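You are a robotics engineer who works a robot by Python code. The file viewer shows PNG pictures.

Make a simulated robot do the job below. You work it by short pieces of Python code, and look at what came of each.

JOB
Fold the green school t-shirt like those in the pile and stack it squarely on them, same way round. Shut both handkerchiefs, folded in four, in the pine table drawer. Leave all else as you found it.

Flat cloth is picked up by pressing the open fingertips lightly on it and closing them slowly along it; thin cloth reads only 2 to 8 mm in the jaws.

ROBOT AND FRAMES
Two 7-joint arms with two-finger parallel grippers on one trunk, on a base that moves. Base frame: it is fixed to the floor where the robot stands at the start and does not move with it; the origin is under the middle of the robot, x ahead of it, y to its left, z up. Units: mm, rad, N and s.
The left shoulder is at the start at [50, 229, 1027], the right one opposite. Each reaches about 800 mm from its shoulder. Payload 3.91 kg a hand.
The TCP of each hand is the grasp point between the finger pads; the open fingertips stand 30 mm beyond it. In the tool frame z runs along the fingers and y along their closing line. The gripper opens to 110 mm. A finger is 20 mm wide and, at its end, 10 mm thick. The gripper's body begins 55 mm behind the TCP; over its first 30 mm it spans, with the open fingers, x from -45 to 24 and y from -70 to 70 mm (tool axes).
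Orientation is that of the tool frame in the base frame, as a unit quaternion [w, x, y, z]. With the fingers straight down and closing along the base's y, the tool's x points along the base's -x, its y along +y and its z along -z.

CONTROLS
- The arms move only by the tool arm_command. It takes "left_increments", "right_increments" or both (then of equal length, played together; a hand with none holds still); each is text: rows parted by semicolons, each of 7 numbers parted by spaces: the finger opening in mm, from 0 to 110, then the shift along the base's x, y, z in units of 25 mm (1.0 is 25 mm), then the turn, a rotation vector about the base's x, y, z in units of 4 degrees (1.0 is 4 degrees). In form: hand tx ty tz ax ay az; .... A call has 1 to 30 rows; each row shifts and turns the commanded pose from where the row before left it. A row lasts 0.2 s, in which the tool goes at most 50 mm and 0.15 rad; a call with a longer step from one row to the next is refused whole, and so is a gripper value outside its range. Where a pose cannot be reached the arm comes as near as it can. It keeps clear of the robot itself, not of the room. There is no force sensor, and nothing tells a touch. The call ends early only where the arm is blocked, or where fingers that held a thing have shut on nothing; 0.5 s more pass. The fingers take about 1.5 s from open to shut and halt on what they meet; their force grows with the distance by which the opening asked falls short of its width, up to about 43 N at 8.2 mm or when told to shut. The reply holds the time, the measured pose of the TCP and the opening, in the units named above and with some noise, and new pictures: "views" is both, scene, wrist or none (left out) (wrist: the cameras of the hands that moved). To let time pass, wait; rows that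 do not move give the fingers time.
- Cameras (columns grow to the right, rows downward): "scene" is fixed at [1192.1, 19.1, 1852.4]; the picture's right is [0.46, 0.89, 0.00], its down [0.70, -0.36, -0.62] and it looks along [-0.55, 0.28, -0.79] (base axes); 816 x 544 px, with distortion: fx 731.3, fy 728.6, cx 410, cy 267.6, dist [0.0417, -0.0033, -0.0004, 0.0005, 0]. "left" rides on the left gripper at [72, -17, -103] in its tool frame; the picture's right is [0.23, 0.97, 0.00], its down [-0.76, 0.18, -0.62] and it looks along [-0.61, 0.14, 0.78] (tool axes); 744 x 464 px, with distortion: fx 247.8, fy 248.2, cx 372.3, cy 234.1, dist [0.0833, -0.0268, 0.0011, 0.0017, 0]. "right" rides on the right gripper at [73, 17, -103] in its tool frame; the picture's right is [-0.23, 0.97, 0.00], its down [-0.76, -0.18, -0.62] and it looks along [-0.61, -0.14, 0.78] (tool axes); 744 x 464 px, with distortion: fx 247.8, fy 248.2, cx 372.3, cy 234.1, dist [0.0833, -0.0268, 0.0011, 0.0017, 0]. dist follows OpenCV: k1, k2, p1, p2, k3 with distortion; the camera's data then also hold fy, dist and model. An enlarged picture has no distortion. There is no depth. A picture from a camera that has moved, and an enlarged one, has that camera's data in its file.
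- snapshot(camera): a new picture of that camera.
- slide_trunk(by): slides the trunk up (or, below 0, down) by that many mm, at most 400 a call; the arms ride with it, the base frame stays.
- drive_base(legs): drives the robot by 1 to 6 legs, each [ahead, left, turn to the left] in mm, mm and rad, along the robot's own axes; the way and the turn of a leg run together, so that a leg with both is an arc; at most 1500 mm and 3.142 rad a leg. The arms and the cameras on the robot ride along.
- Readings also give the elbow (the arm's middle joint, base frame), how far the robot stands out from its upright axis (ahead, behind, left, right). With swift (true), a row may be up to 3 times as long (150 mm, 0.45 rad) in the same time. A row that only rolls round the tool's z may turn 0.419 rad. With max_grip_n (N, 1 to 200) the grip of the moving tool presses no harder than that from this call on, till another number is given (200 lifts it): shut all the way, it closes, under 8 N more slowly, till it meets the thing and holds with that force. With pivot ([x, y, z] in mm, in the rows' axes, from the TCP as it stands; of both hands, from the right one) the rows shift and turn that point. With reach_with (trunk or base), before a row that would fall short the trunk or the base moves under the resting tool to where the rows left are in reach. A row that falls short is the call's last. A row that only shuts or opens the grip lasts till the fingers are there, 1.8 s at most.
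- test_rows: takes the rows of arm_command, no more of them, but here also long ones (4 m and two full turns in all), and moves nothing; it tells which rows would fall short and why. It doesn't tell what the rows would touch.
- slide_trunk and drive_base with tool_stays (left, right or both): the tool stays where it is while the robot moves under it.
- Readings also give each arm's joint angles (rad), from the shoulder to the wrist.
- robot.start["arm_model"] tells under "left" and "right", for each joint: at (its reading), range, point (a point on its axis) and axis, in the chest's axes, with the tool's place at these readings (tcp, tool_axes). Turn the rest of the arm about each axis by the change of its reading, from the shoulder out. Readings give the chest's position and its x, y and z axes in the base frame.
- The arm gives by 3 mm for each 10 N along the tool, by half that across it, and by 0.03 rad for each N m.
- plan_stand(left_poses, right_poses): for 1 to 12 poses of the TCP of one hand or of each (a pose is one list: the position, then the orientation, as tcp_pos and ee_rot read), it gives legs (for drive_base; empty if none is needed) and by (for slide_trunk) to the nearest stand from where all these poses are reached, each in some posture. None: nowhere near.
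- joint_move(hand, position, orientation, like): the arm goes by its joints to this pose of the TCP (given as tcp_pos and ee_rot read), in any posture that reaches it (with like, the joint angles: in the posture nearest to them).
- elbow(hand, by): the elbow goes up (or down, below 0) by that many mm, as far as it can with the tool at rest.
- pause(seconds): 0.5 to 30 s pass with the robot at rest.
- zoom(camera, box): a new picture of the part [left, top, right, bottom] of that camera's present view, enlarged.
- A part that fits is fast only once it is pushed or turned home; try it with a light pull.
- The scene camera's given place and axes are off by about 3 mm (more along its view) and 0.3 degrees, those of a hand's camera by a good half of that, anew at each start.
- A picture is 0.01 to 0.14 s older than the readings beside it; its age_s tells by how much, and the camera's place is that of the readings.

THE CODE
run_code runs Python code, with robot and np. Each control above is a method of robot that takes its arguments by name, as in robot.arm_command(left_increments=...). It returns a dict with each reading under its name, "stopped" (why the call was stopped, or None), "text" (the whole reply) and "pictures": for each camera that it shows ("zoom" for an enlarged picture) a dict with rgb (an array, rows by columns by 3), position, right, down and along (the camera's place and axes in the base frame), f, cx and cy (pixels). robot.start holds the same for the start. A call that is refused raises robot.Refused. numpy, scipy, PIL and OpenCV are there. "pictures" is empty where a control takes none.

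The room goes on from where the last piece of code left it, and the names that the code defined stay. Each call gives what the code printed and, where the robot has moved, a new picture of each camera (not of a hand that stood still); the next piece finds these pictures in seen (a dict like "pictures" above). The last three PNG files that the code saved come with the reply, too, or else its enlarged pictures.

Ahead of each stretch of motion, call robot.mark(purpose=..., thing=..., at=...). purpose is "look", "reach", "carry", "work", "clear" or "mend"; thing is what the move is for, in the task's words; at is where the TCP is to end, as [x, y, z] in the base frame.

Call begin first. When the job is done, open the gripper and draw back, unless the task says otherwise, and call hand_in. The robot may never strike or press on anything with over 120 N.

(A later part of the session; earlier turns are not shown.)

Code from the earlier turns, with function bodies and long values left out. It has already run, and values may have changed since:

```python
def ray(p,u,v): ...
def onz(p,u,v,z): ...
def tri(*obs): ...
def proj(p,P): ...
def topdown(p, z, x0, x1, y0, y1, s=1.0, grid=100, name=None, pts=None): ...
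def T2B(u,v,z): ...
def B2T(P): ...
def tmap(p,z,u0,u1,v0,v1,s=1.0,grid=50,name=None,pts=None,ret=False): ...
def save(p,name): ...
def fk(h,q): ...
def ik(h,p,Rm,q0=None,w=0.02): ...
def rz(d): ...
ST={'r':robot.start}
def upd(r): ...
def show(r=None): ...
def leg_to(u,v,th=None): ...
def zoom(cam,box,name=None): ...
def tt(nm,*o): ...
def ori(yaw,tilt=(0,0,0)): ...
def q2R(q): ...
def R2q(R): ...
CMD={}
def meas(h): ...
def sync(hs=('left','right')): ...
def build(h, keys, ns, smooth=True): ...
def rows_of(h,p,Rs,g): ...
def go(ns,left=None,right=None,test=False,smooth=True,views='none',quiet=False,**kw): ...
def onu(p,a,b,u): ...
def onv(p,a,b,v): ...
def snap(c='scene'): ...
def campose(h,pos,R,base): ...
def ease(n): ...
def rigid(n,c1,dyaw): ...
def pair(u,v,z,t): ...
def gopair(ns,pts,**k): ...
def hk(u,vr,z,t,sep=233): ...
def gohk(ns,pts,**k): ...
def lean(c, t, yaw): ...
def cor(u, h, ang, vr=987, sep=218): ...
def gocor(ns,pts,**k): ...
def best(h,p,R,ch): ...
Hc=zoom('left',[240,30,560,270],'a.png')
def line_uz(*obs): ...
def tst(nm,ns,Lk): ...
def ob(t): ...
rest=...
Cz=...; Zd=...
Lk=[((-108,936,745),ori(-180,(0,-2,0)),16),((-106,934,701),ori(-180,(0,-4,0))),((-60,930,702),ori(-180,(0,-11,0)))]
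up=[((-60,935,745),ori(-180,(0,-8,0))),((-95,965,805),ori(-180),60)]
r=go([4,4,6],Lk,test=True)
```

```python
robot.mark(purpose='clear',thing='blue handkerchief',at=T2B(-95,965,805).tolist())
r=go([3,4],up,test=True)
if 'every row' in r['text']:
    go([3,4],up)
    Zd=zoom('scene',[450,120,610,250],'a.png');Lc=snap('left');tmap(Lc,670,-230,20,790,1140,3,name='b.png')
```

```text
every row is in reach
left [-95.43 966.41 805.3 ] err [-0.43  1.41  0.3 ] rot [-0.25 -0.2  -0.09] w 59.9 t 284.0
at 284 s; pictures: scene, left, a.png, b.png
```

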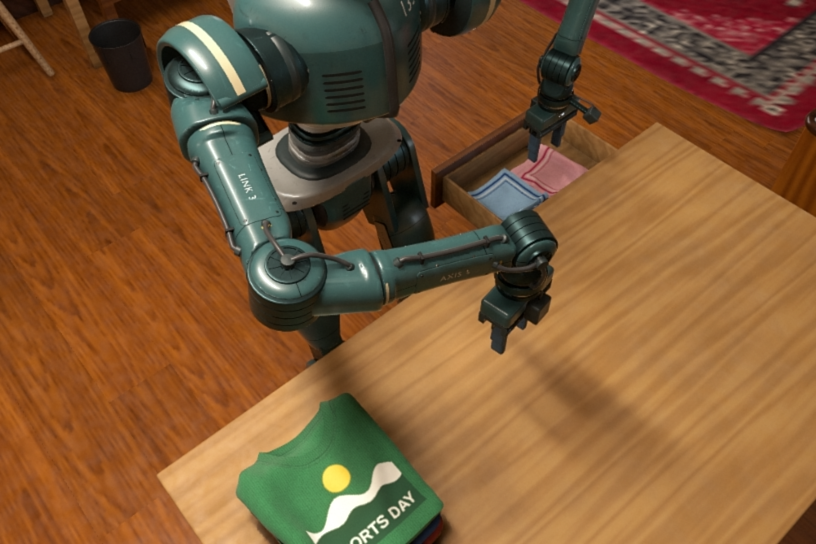

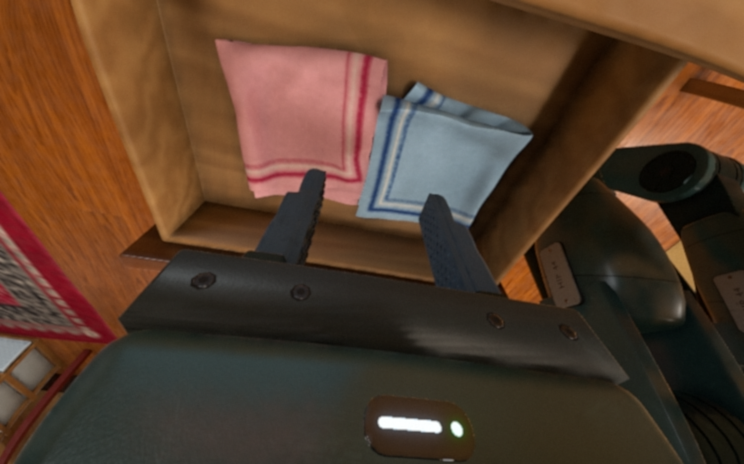

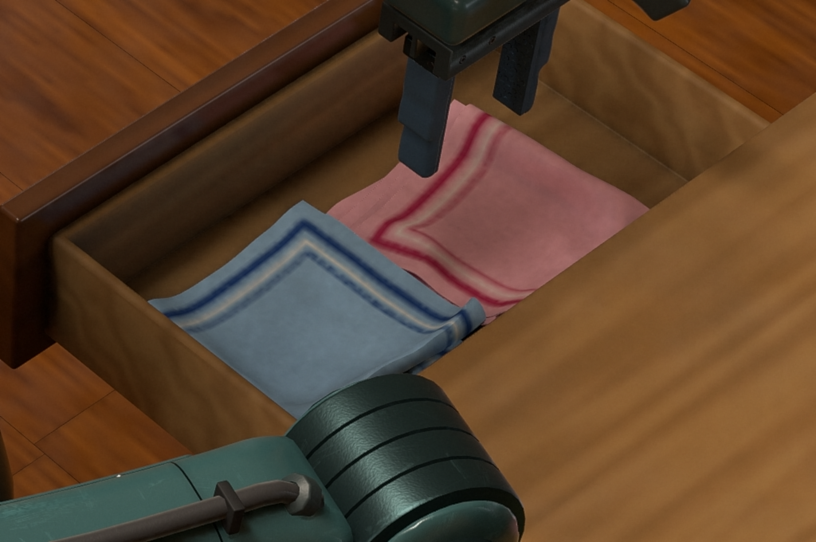

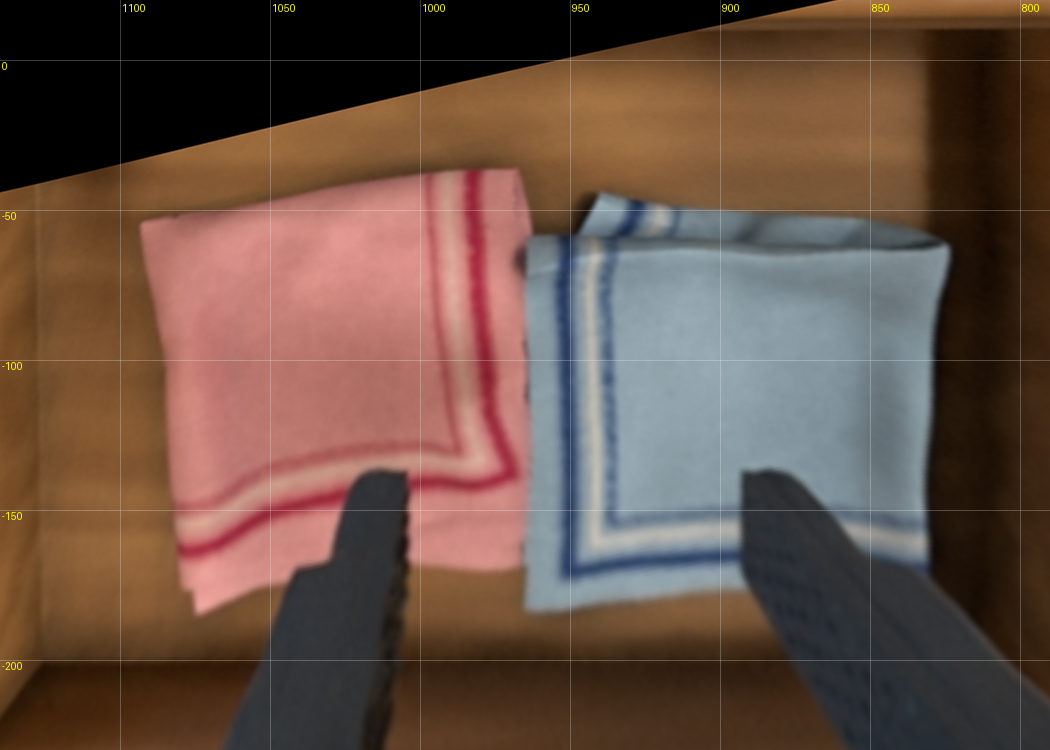

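```python
robot.mark(purpose='reach',thing='pine table drawer',at=T2B(-305,977,712).tolist())
Lk=[((-230,980,802),),((-308,978,772),),((-310,977,711),)]
push=[((-180,977,711),ori(-180,(0,-4,0))),((-64,977,711),ori(-180,(0,-8,0)))]
tst('all',[5,4,4,7,7],Lk+push)
r=go([5,4,4],Lk,test=True)
if 'every row' in r['text']:
    go([5,4,4],Lk)
    zoom('left',[200,40,560,290],'a.png')
```

```text
all step 1 : left hand would fall short: row 6, 7, 8, 9, 10, 11, 12, 13 (row 6: joint 3, 5 at its end (1 is at the shoulder); short by 19.0 mm and 0.0 rad; another posture of the arm reaches the last pose; with reach_with the robot looks for a place from which the rows are in reach)
left hand would fall short: row 6, 7, 8, 9, 10, 11, 12, 13 (row 6: joint 3, 5 at its end (1 is at the shoulder); short by 19.0 mm and 0.0 rad; another posture of the arm reaches the last pose; with reach_with the robot looks for a place from which the rows are in reach)
at 284 s; pictures: scene
```

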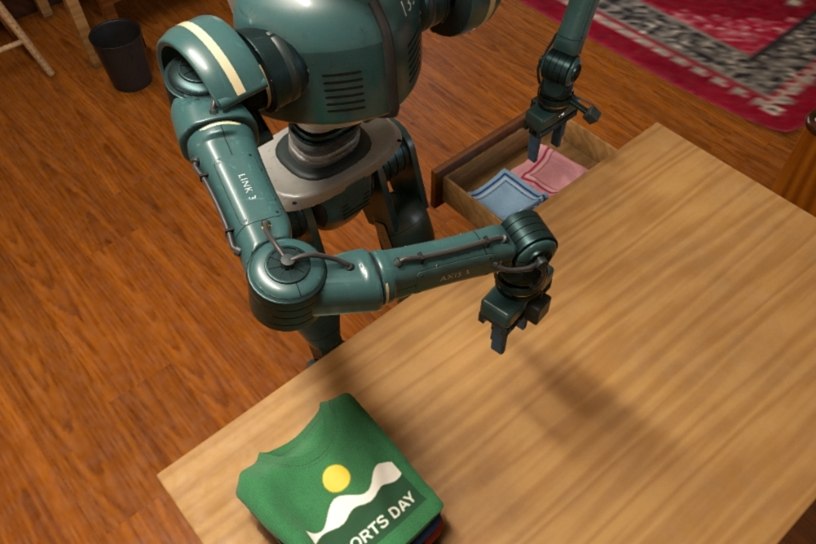

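```python
show()
V={}
V['wide']=[((-220,1040,795),),((-312,1020,768),),((-310,977,711),)]
V['wider']=[((-220,1090,795),),((-315,1050,765),),((-310,977,711),)]
V['lean']=[((-225,1000,797),ori(-180,(0,-12,0))),((-318,985,770),ori(-180,(0,-22,0))),((-318,977,710),ori(-180,(0,-22,0)))]
V['leanf']=[((-225,1000,797),ori(-180,(0,6,0))),((-312,985,770),ori(-180,(0,6,0))),((-310,977,711),ori(-180))]
for k,v in V.items(): tst(k,[5,5,4,7,7],v+push)
```

```text
t 284.0 stopped None base [280.6, 339.8, 0.238] T [-225.93  525.51] chest z 1236.9
left [-95.43 966.41 805.3 ] w 59.9 q [-0.64  1.82 -0.74  2.13 -2.68  0.4   1.32] elb [-130.02 1063.3  1278.  ]
right [233.42 492.18 969.  ] w 44.8 q [ 1.43  0.35 -1.63  1.58  1.44 -1.46  1.09] elb [ 119.48  215.36 1193.9 ]
wide step 1 : left hand would fall short: row 7, 8, 9, 10, 11, 12, 13, 14 (row 7: joint 3, 5 at its end (1 is at the shoulder); short by 9.0 mm and 0.0 rad; another posture of the arm reaches the last pose; with reach_with the robot looks for a place from which the rows are in reach)
wider step 1 : every row is in reach
lean step 1 : left hand would fall short: row 4, 5, 6, 7, 8, 9, 10, 11, 12, 13, 14 (row 4: joint 3, 5 at its end (1 is at the shoulder); short by 6.0 mm and 0.017 rad; another posture of the arm reaches the last pose; with reach_with the robot looks for a place from which the rows are in reach)
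leanf step 1 : left hand would fall short: row 8, 9, 10, 11, 12, 13, 14 (row 8: joint 3, 5 at its end (1 is at the shoulder); short by 23.0 mm and 0.0 rad; another posture of the arm reaches the last pose; with reach_with the robot looks for a place from which the rows are in reach)
at 284 s; pictures: scene
```

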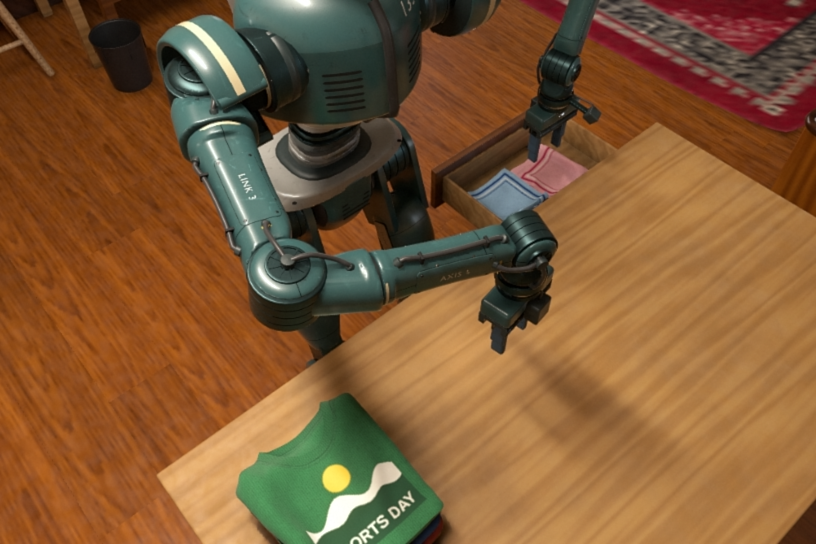

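```python
go([5,5,4],V['wider']);show()
A1=zoom('left',[200,40,560,290],'a.png')
r=go([8,8],push,test=True)
if 'every row' in r['text'] and not ST['r']['stopped']:
    robot.mark(purpose='work',thing='pine table drawer',at=T2B(-51,977,711).tolist())
    go([8,8],push)
    zoom('left',[200,40,560,290],'b.png')
```

```text
left [-310.43  977.84  710.5 ] err [-0.43  0.84 -0.5 ] rot [0.24 0.09 0.02] w 59.9 t 289.7
t 289.7 stopped None base [280.6, 339.8, 0.238] T [-225.93  525.51] chest z 1236.2
left [-310.43  977.84  710.5 ] w 59.9 q [ 0.12  1.38 -2.14  1.75 -0.88 -0.58 -0.67] elb [-180.22 1059.85 1159.1 ]
right [233.42 492.18 968.9 ] w 44.8 q [ 1.43  0.35 -1.63  1.58  1.44 -1.46  1.09] elb [ 119.55  215.24 1192.9 ]
every row is in reach
left [-65.38 977.18 710.7 ] err [-1.38  0.18 -0.3 ] rot [-0.35  0.19  0.02] w 59.9 t 293.1
at 293 s; pictures: scene, left, a.png, b.png
```

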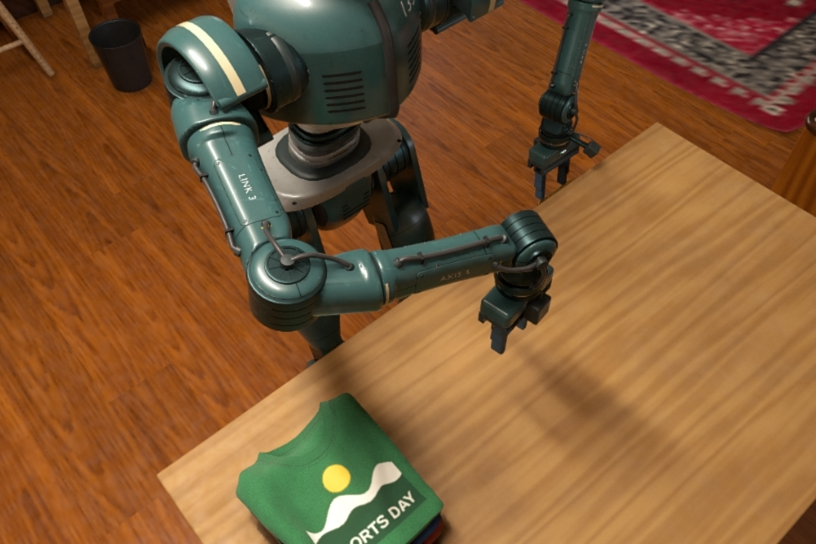

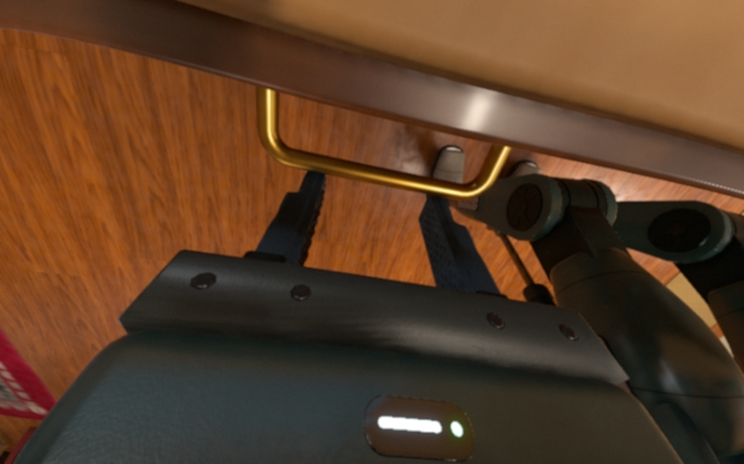

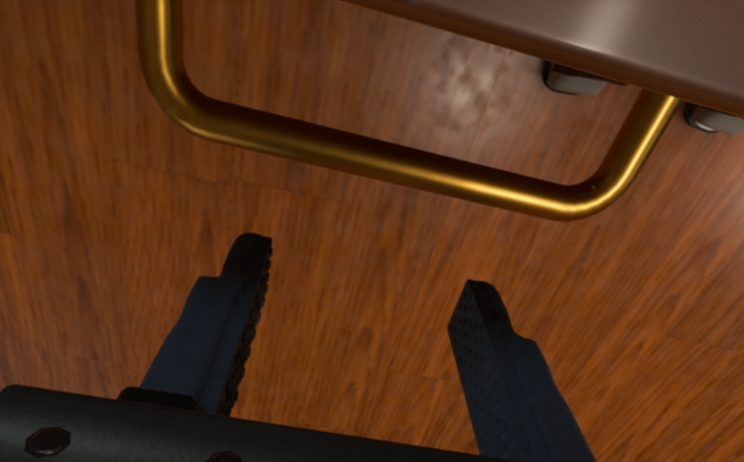

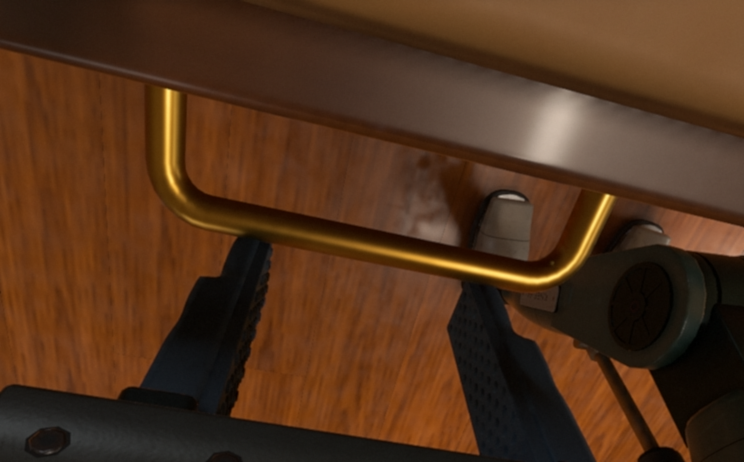

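```python
for u in (-52,-48,-45,-42,-39):
    go([3 if u==-52 else 1],[((u,977,711),)])
    e=meas('left')[0]-CMD['left'][0]
    if e[0]<-3.4 or ST['r']['stopped']: break
zoom('left',[200,20,560,270],'b.png');
```

```text
left [-53.54 977.62 710.7 ] err [-1.54  0.62 -0.3 ] rot [-0.13  0.17  0.15] w 59.9 t 294.2
left [-50.64 977.74 710.5 ] err [-2.64  0.74 -0.5 ] rot [-0.03  0.14  0.29] w 59.9 t 294.9
left [-50.37 977.58 710.6 ] err [-5.37  0.58 -0.4 ] rot [0.11 0.47 0.52] w 59.9 t 295.3
at 295 s; pictures: scene, left, b.png
```

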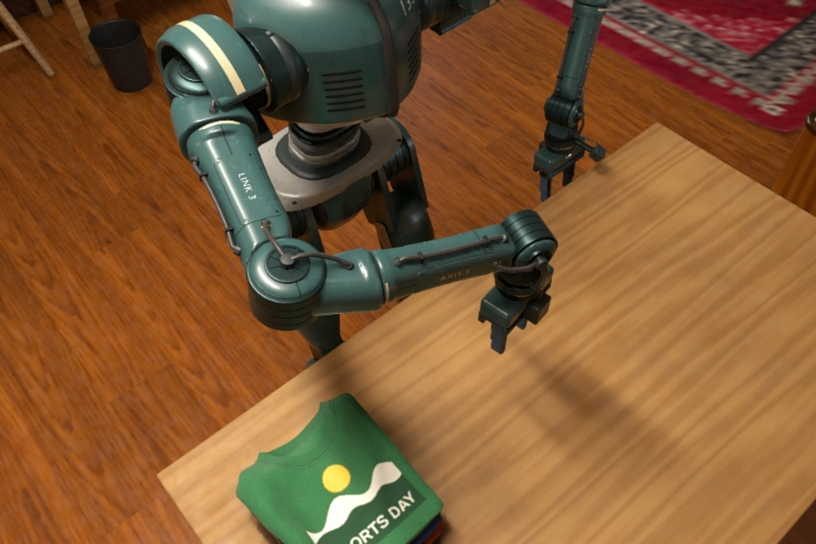

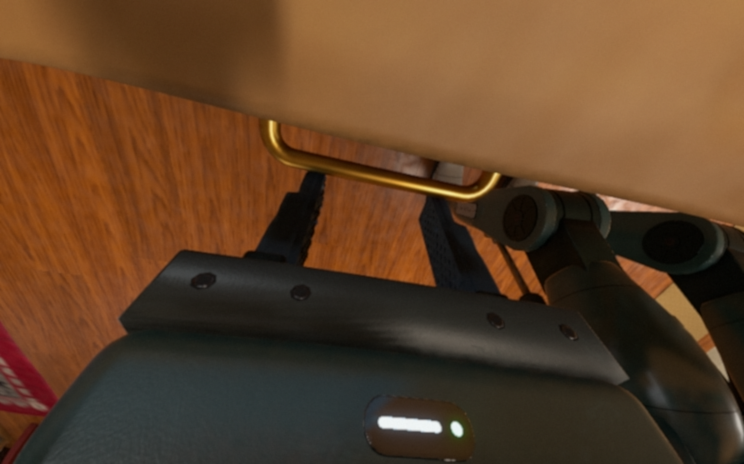

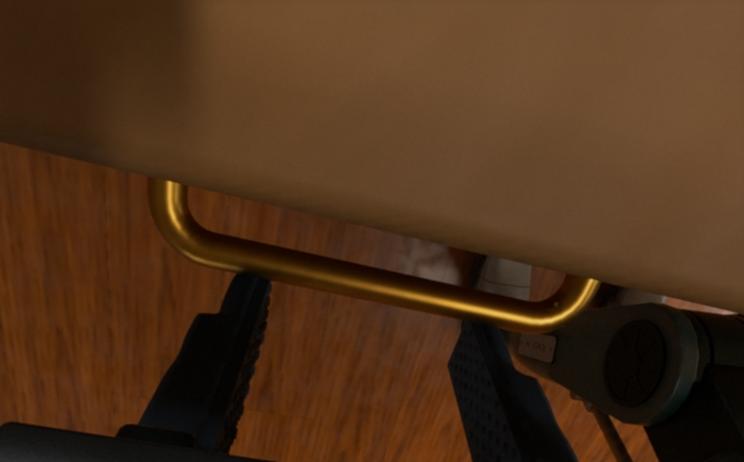

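```python
robot.mark(purpose='clear',thing='pine table drawer',at=T2B(-150,1010,770).tolist())
sync(['right'])
Lk=[((-90,980,716),None,70),((-150,1010,770),None,110)];Rk=[((215,488,974),None,65),((160,478,990),None,110)]
r=go([3,5],Lk,Rk,test=True)
if 'every row' in r['text']:
    go([3,5],Lk,Rk)
Lc=zoom('left',[230,0,560,220],'a.png');Z=zoom('scene',[200,360,480,544],'b.png');zoom('right',[0,20,260,280],'c.png')
print('bar',line_uz((Lc,372,231),(Hc,335,232)) if False else '')
```

```text
every row is in reach
left [-150.81 1011.11  770.2 ] err [-0.81  1.11  0.2 ] rot [-0.35 -0.04 -0.32] w 110.0 t 297.3
right [161.15 477.39 989.6 ] err [ 1.15 -0.61 -0.4 ] rot [-0.23  0.01  0.11] w 109.6 t 297.3
bar
at 297 s; pictures: scene, right, left, a.png, b.png, c.png
```

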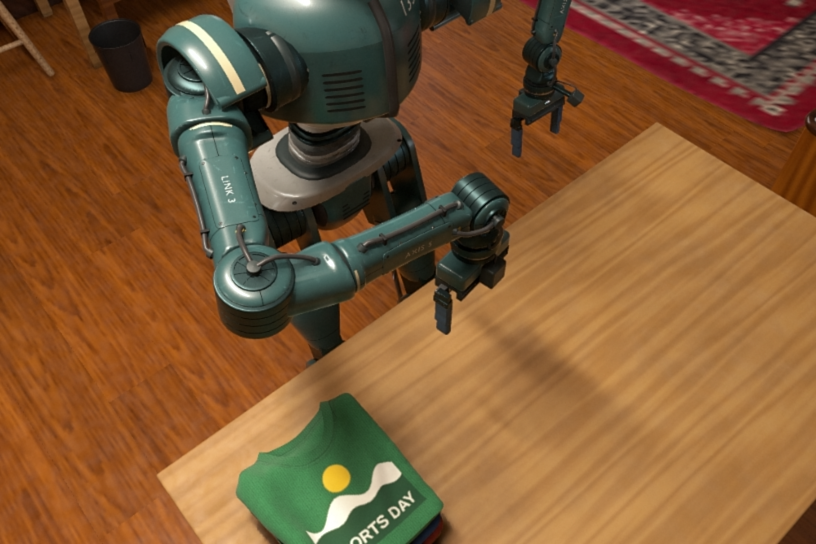

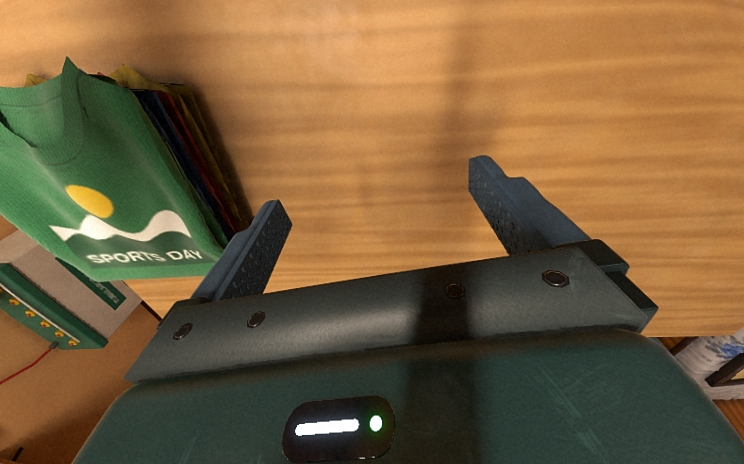

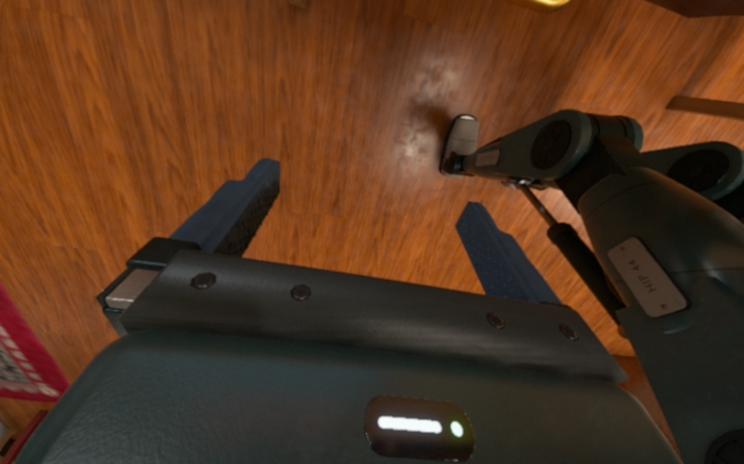

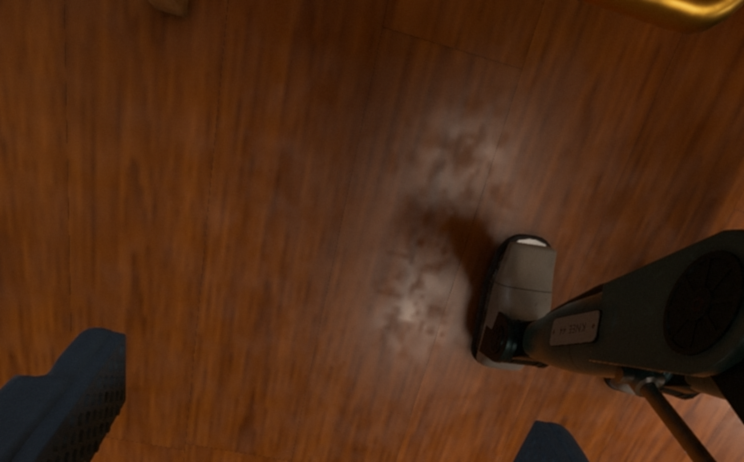

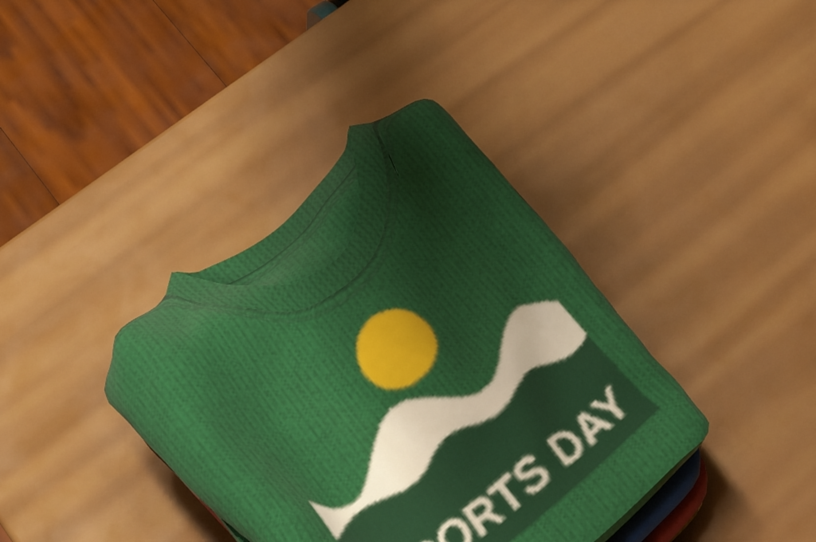

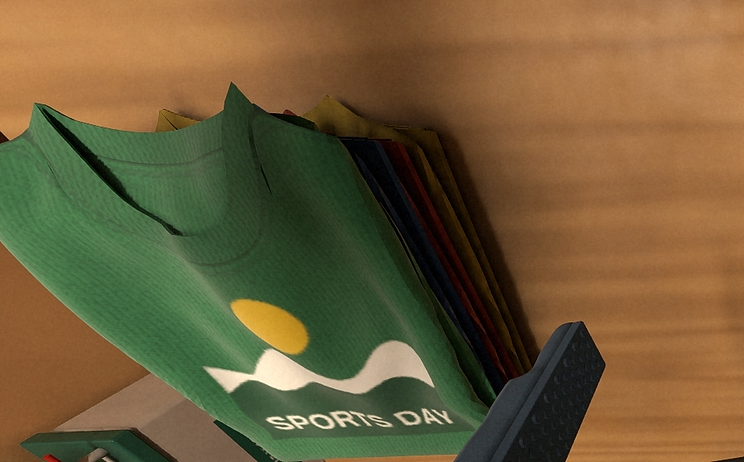

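```python
print('handle bar now',B2T(onz(Lc,660,10,694)),' at the start u=-33..-36')
```

```text
handle bar now [-36.42 942.14 694.  ]  at the start u=-33..-36
at 297 s; pictures: none, as the robot has not moved
```

Request:
hand_in()

```text
Handed in.
```

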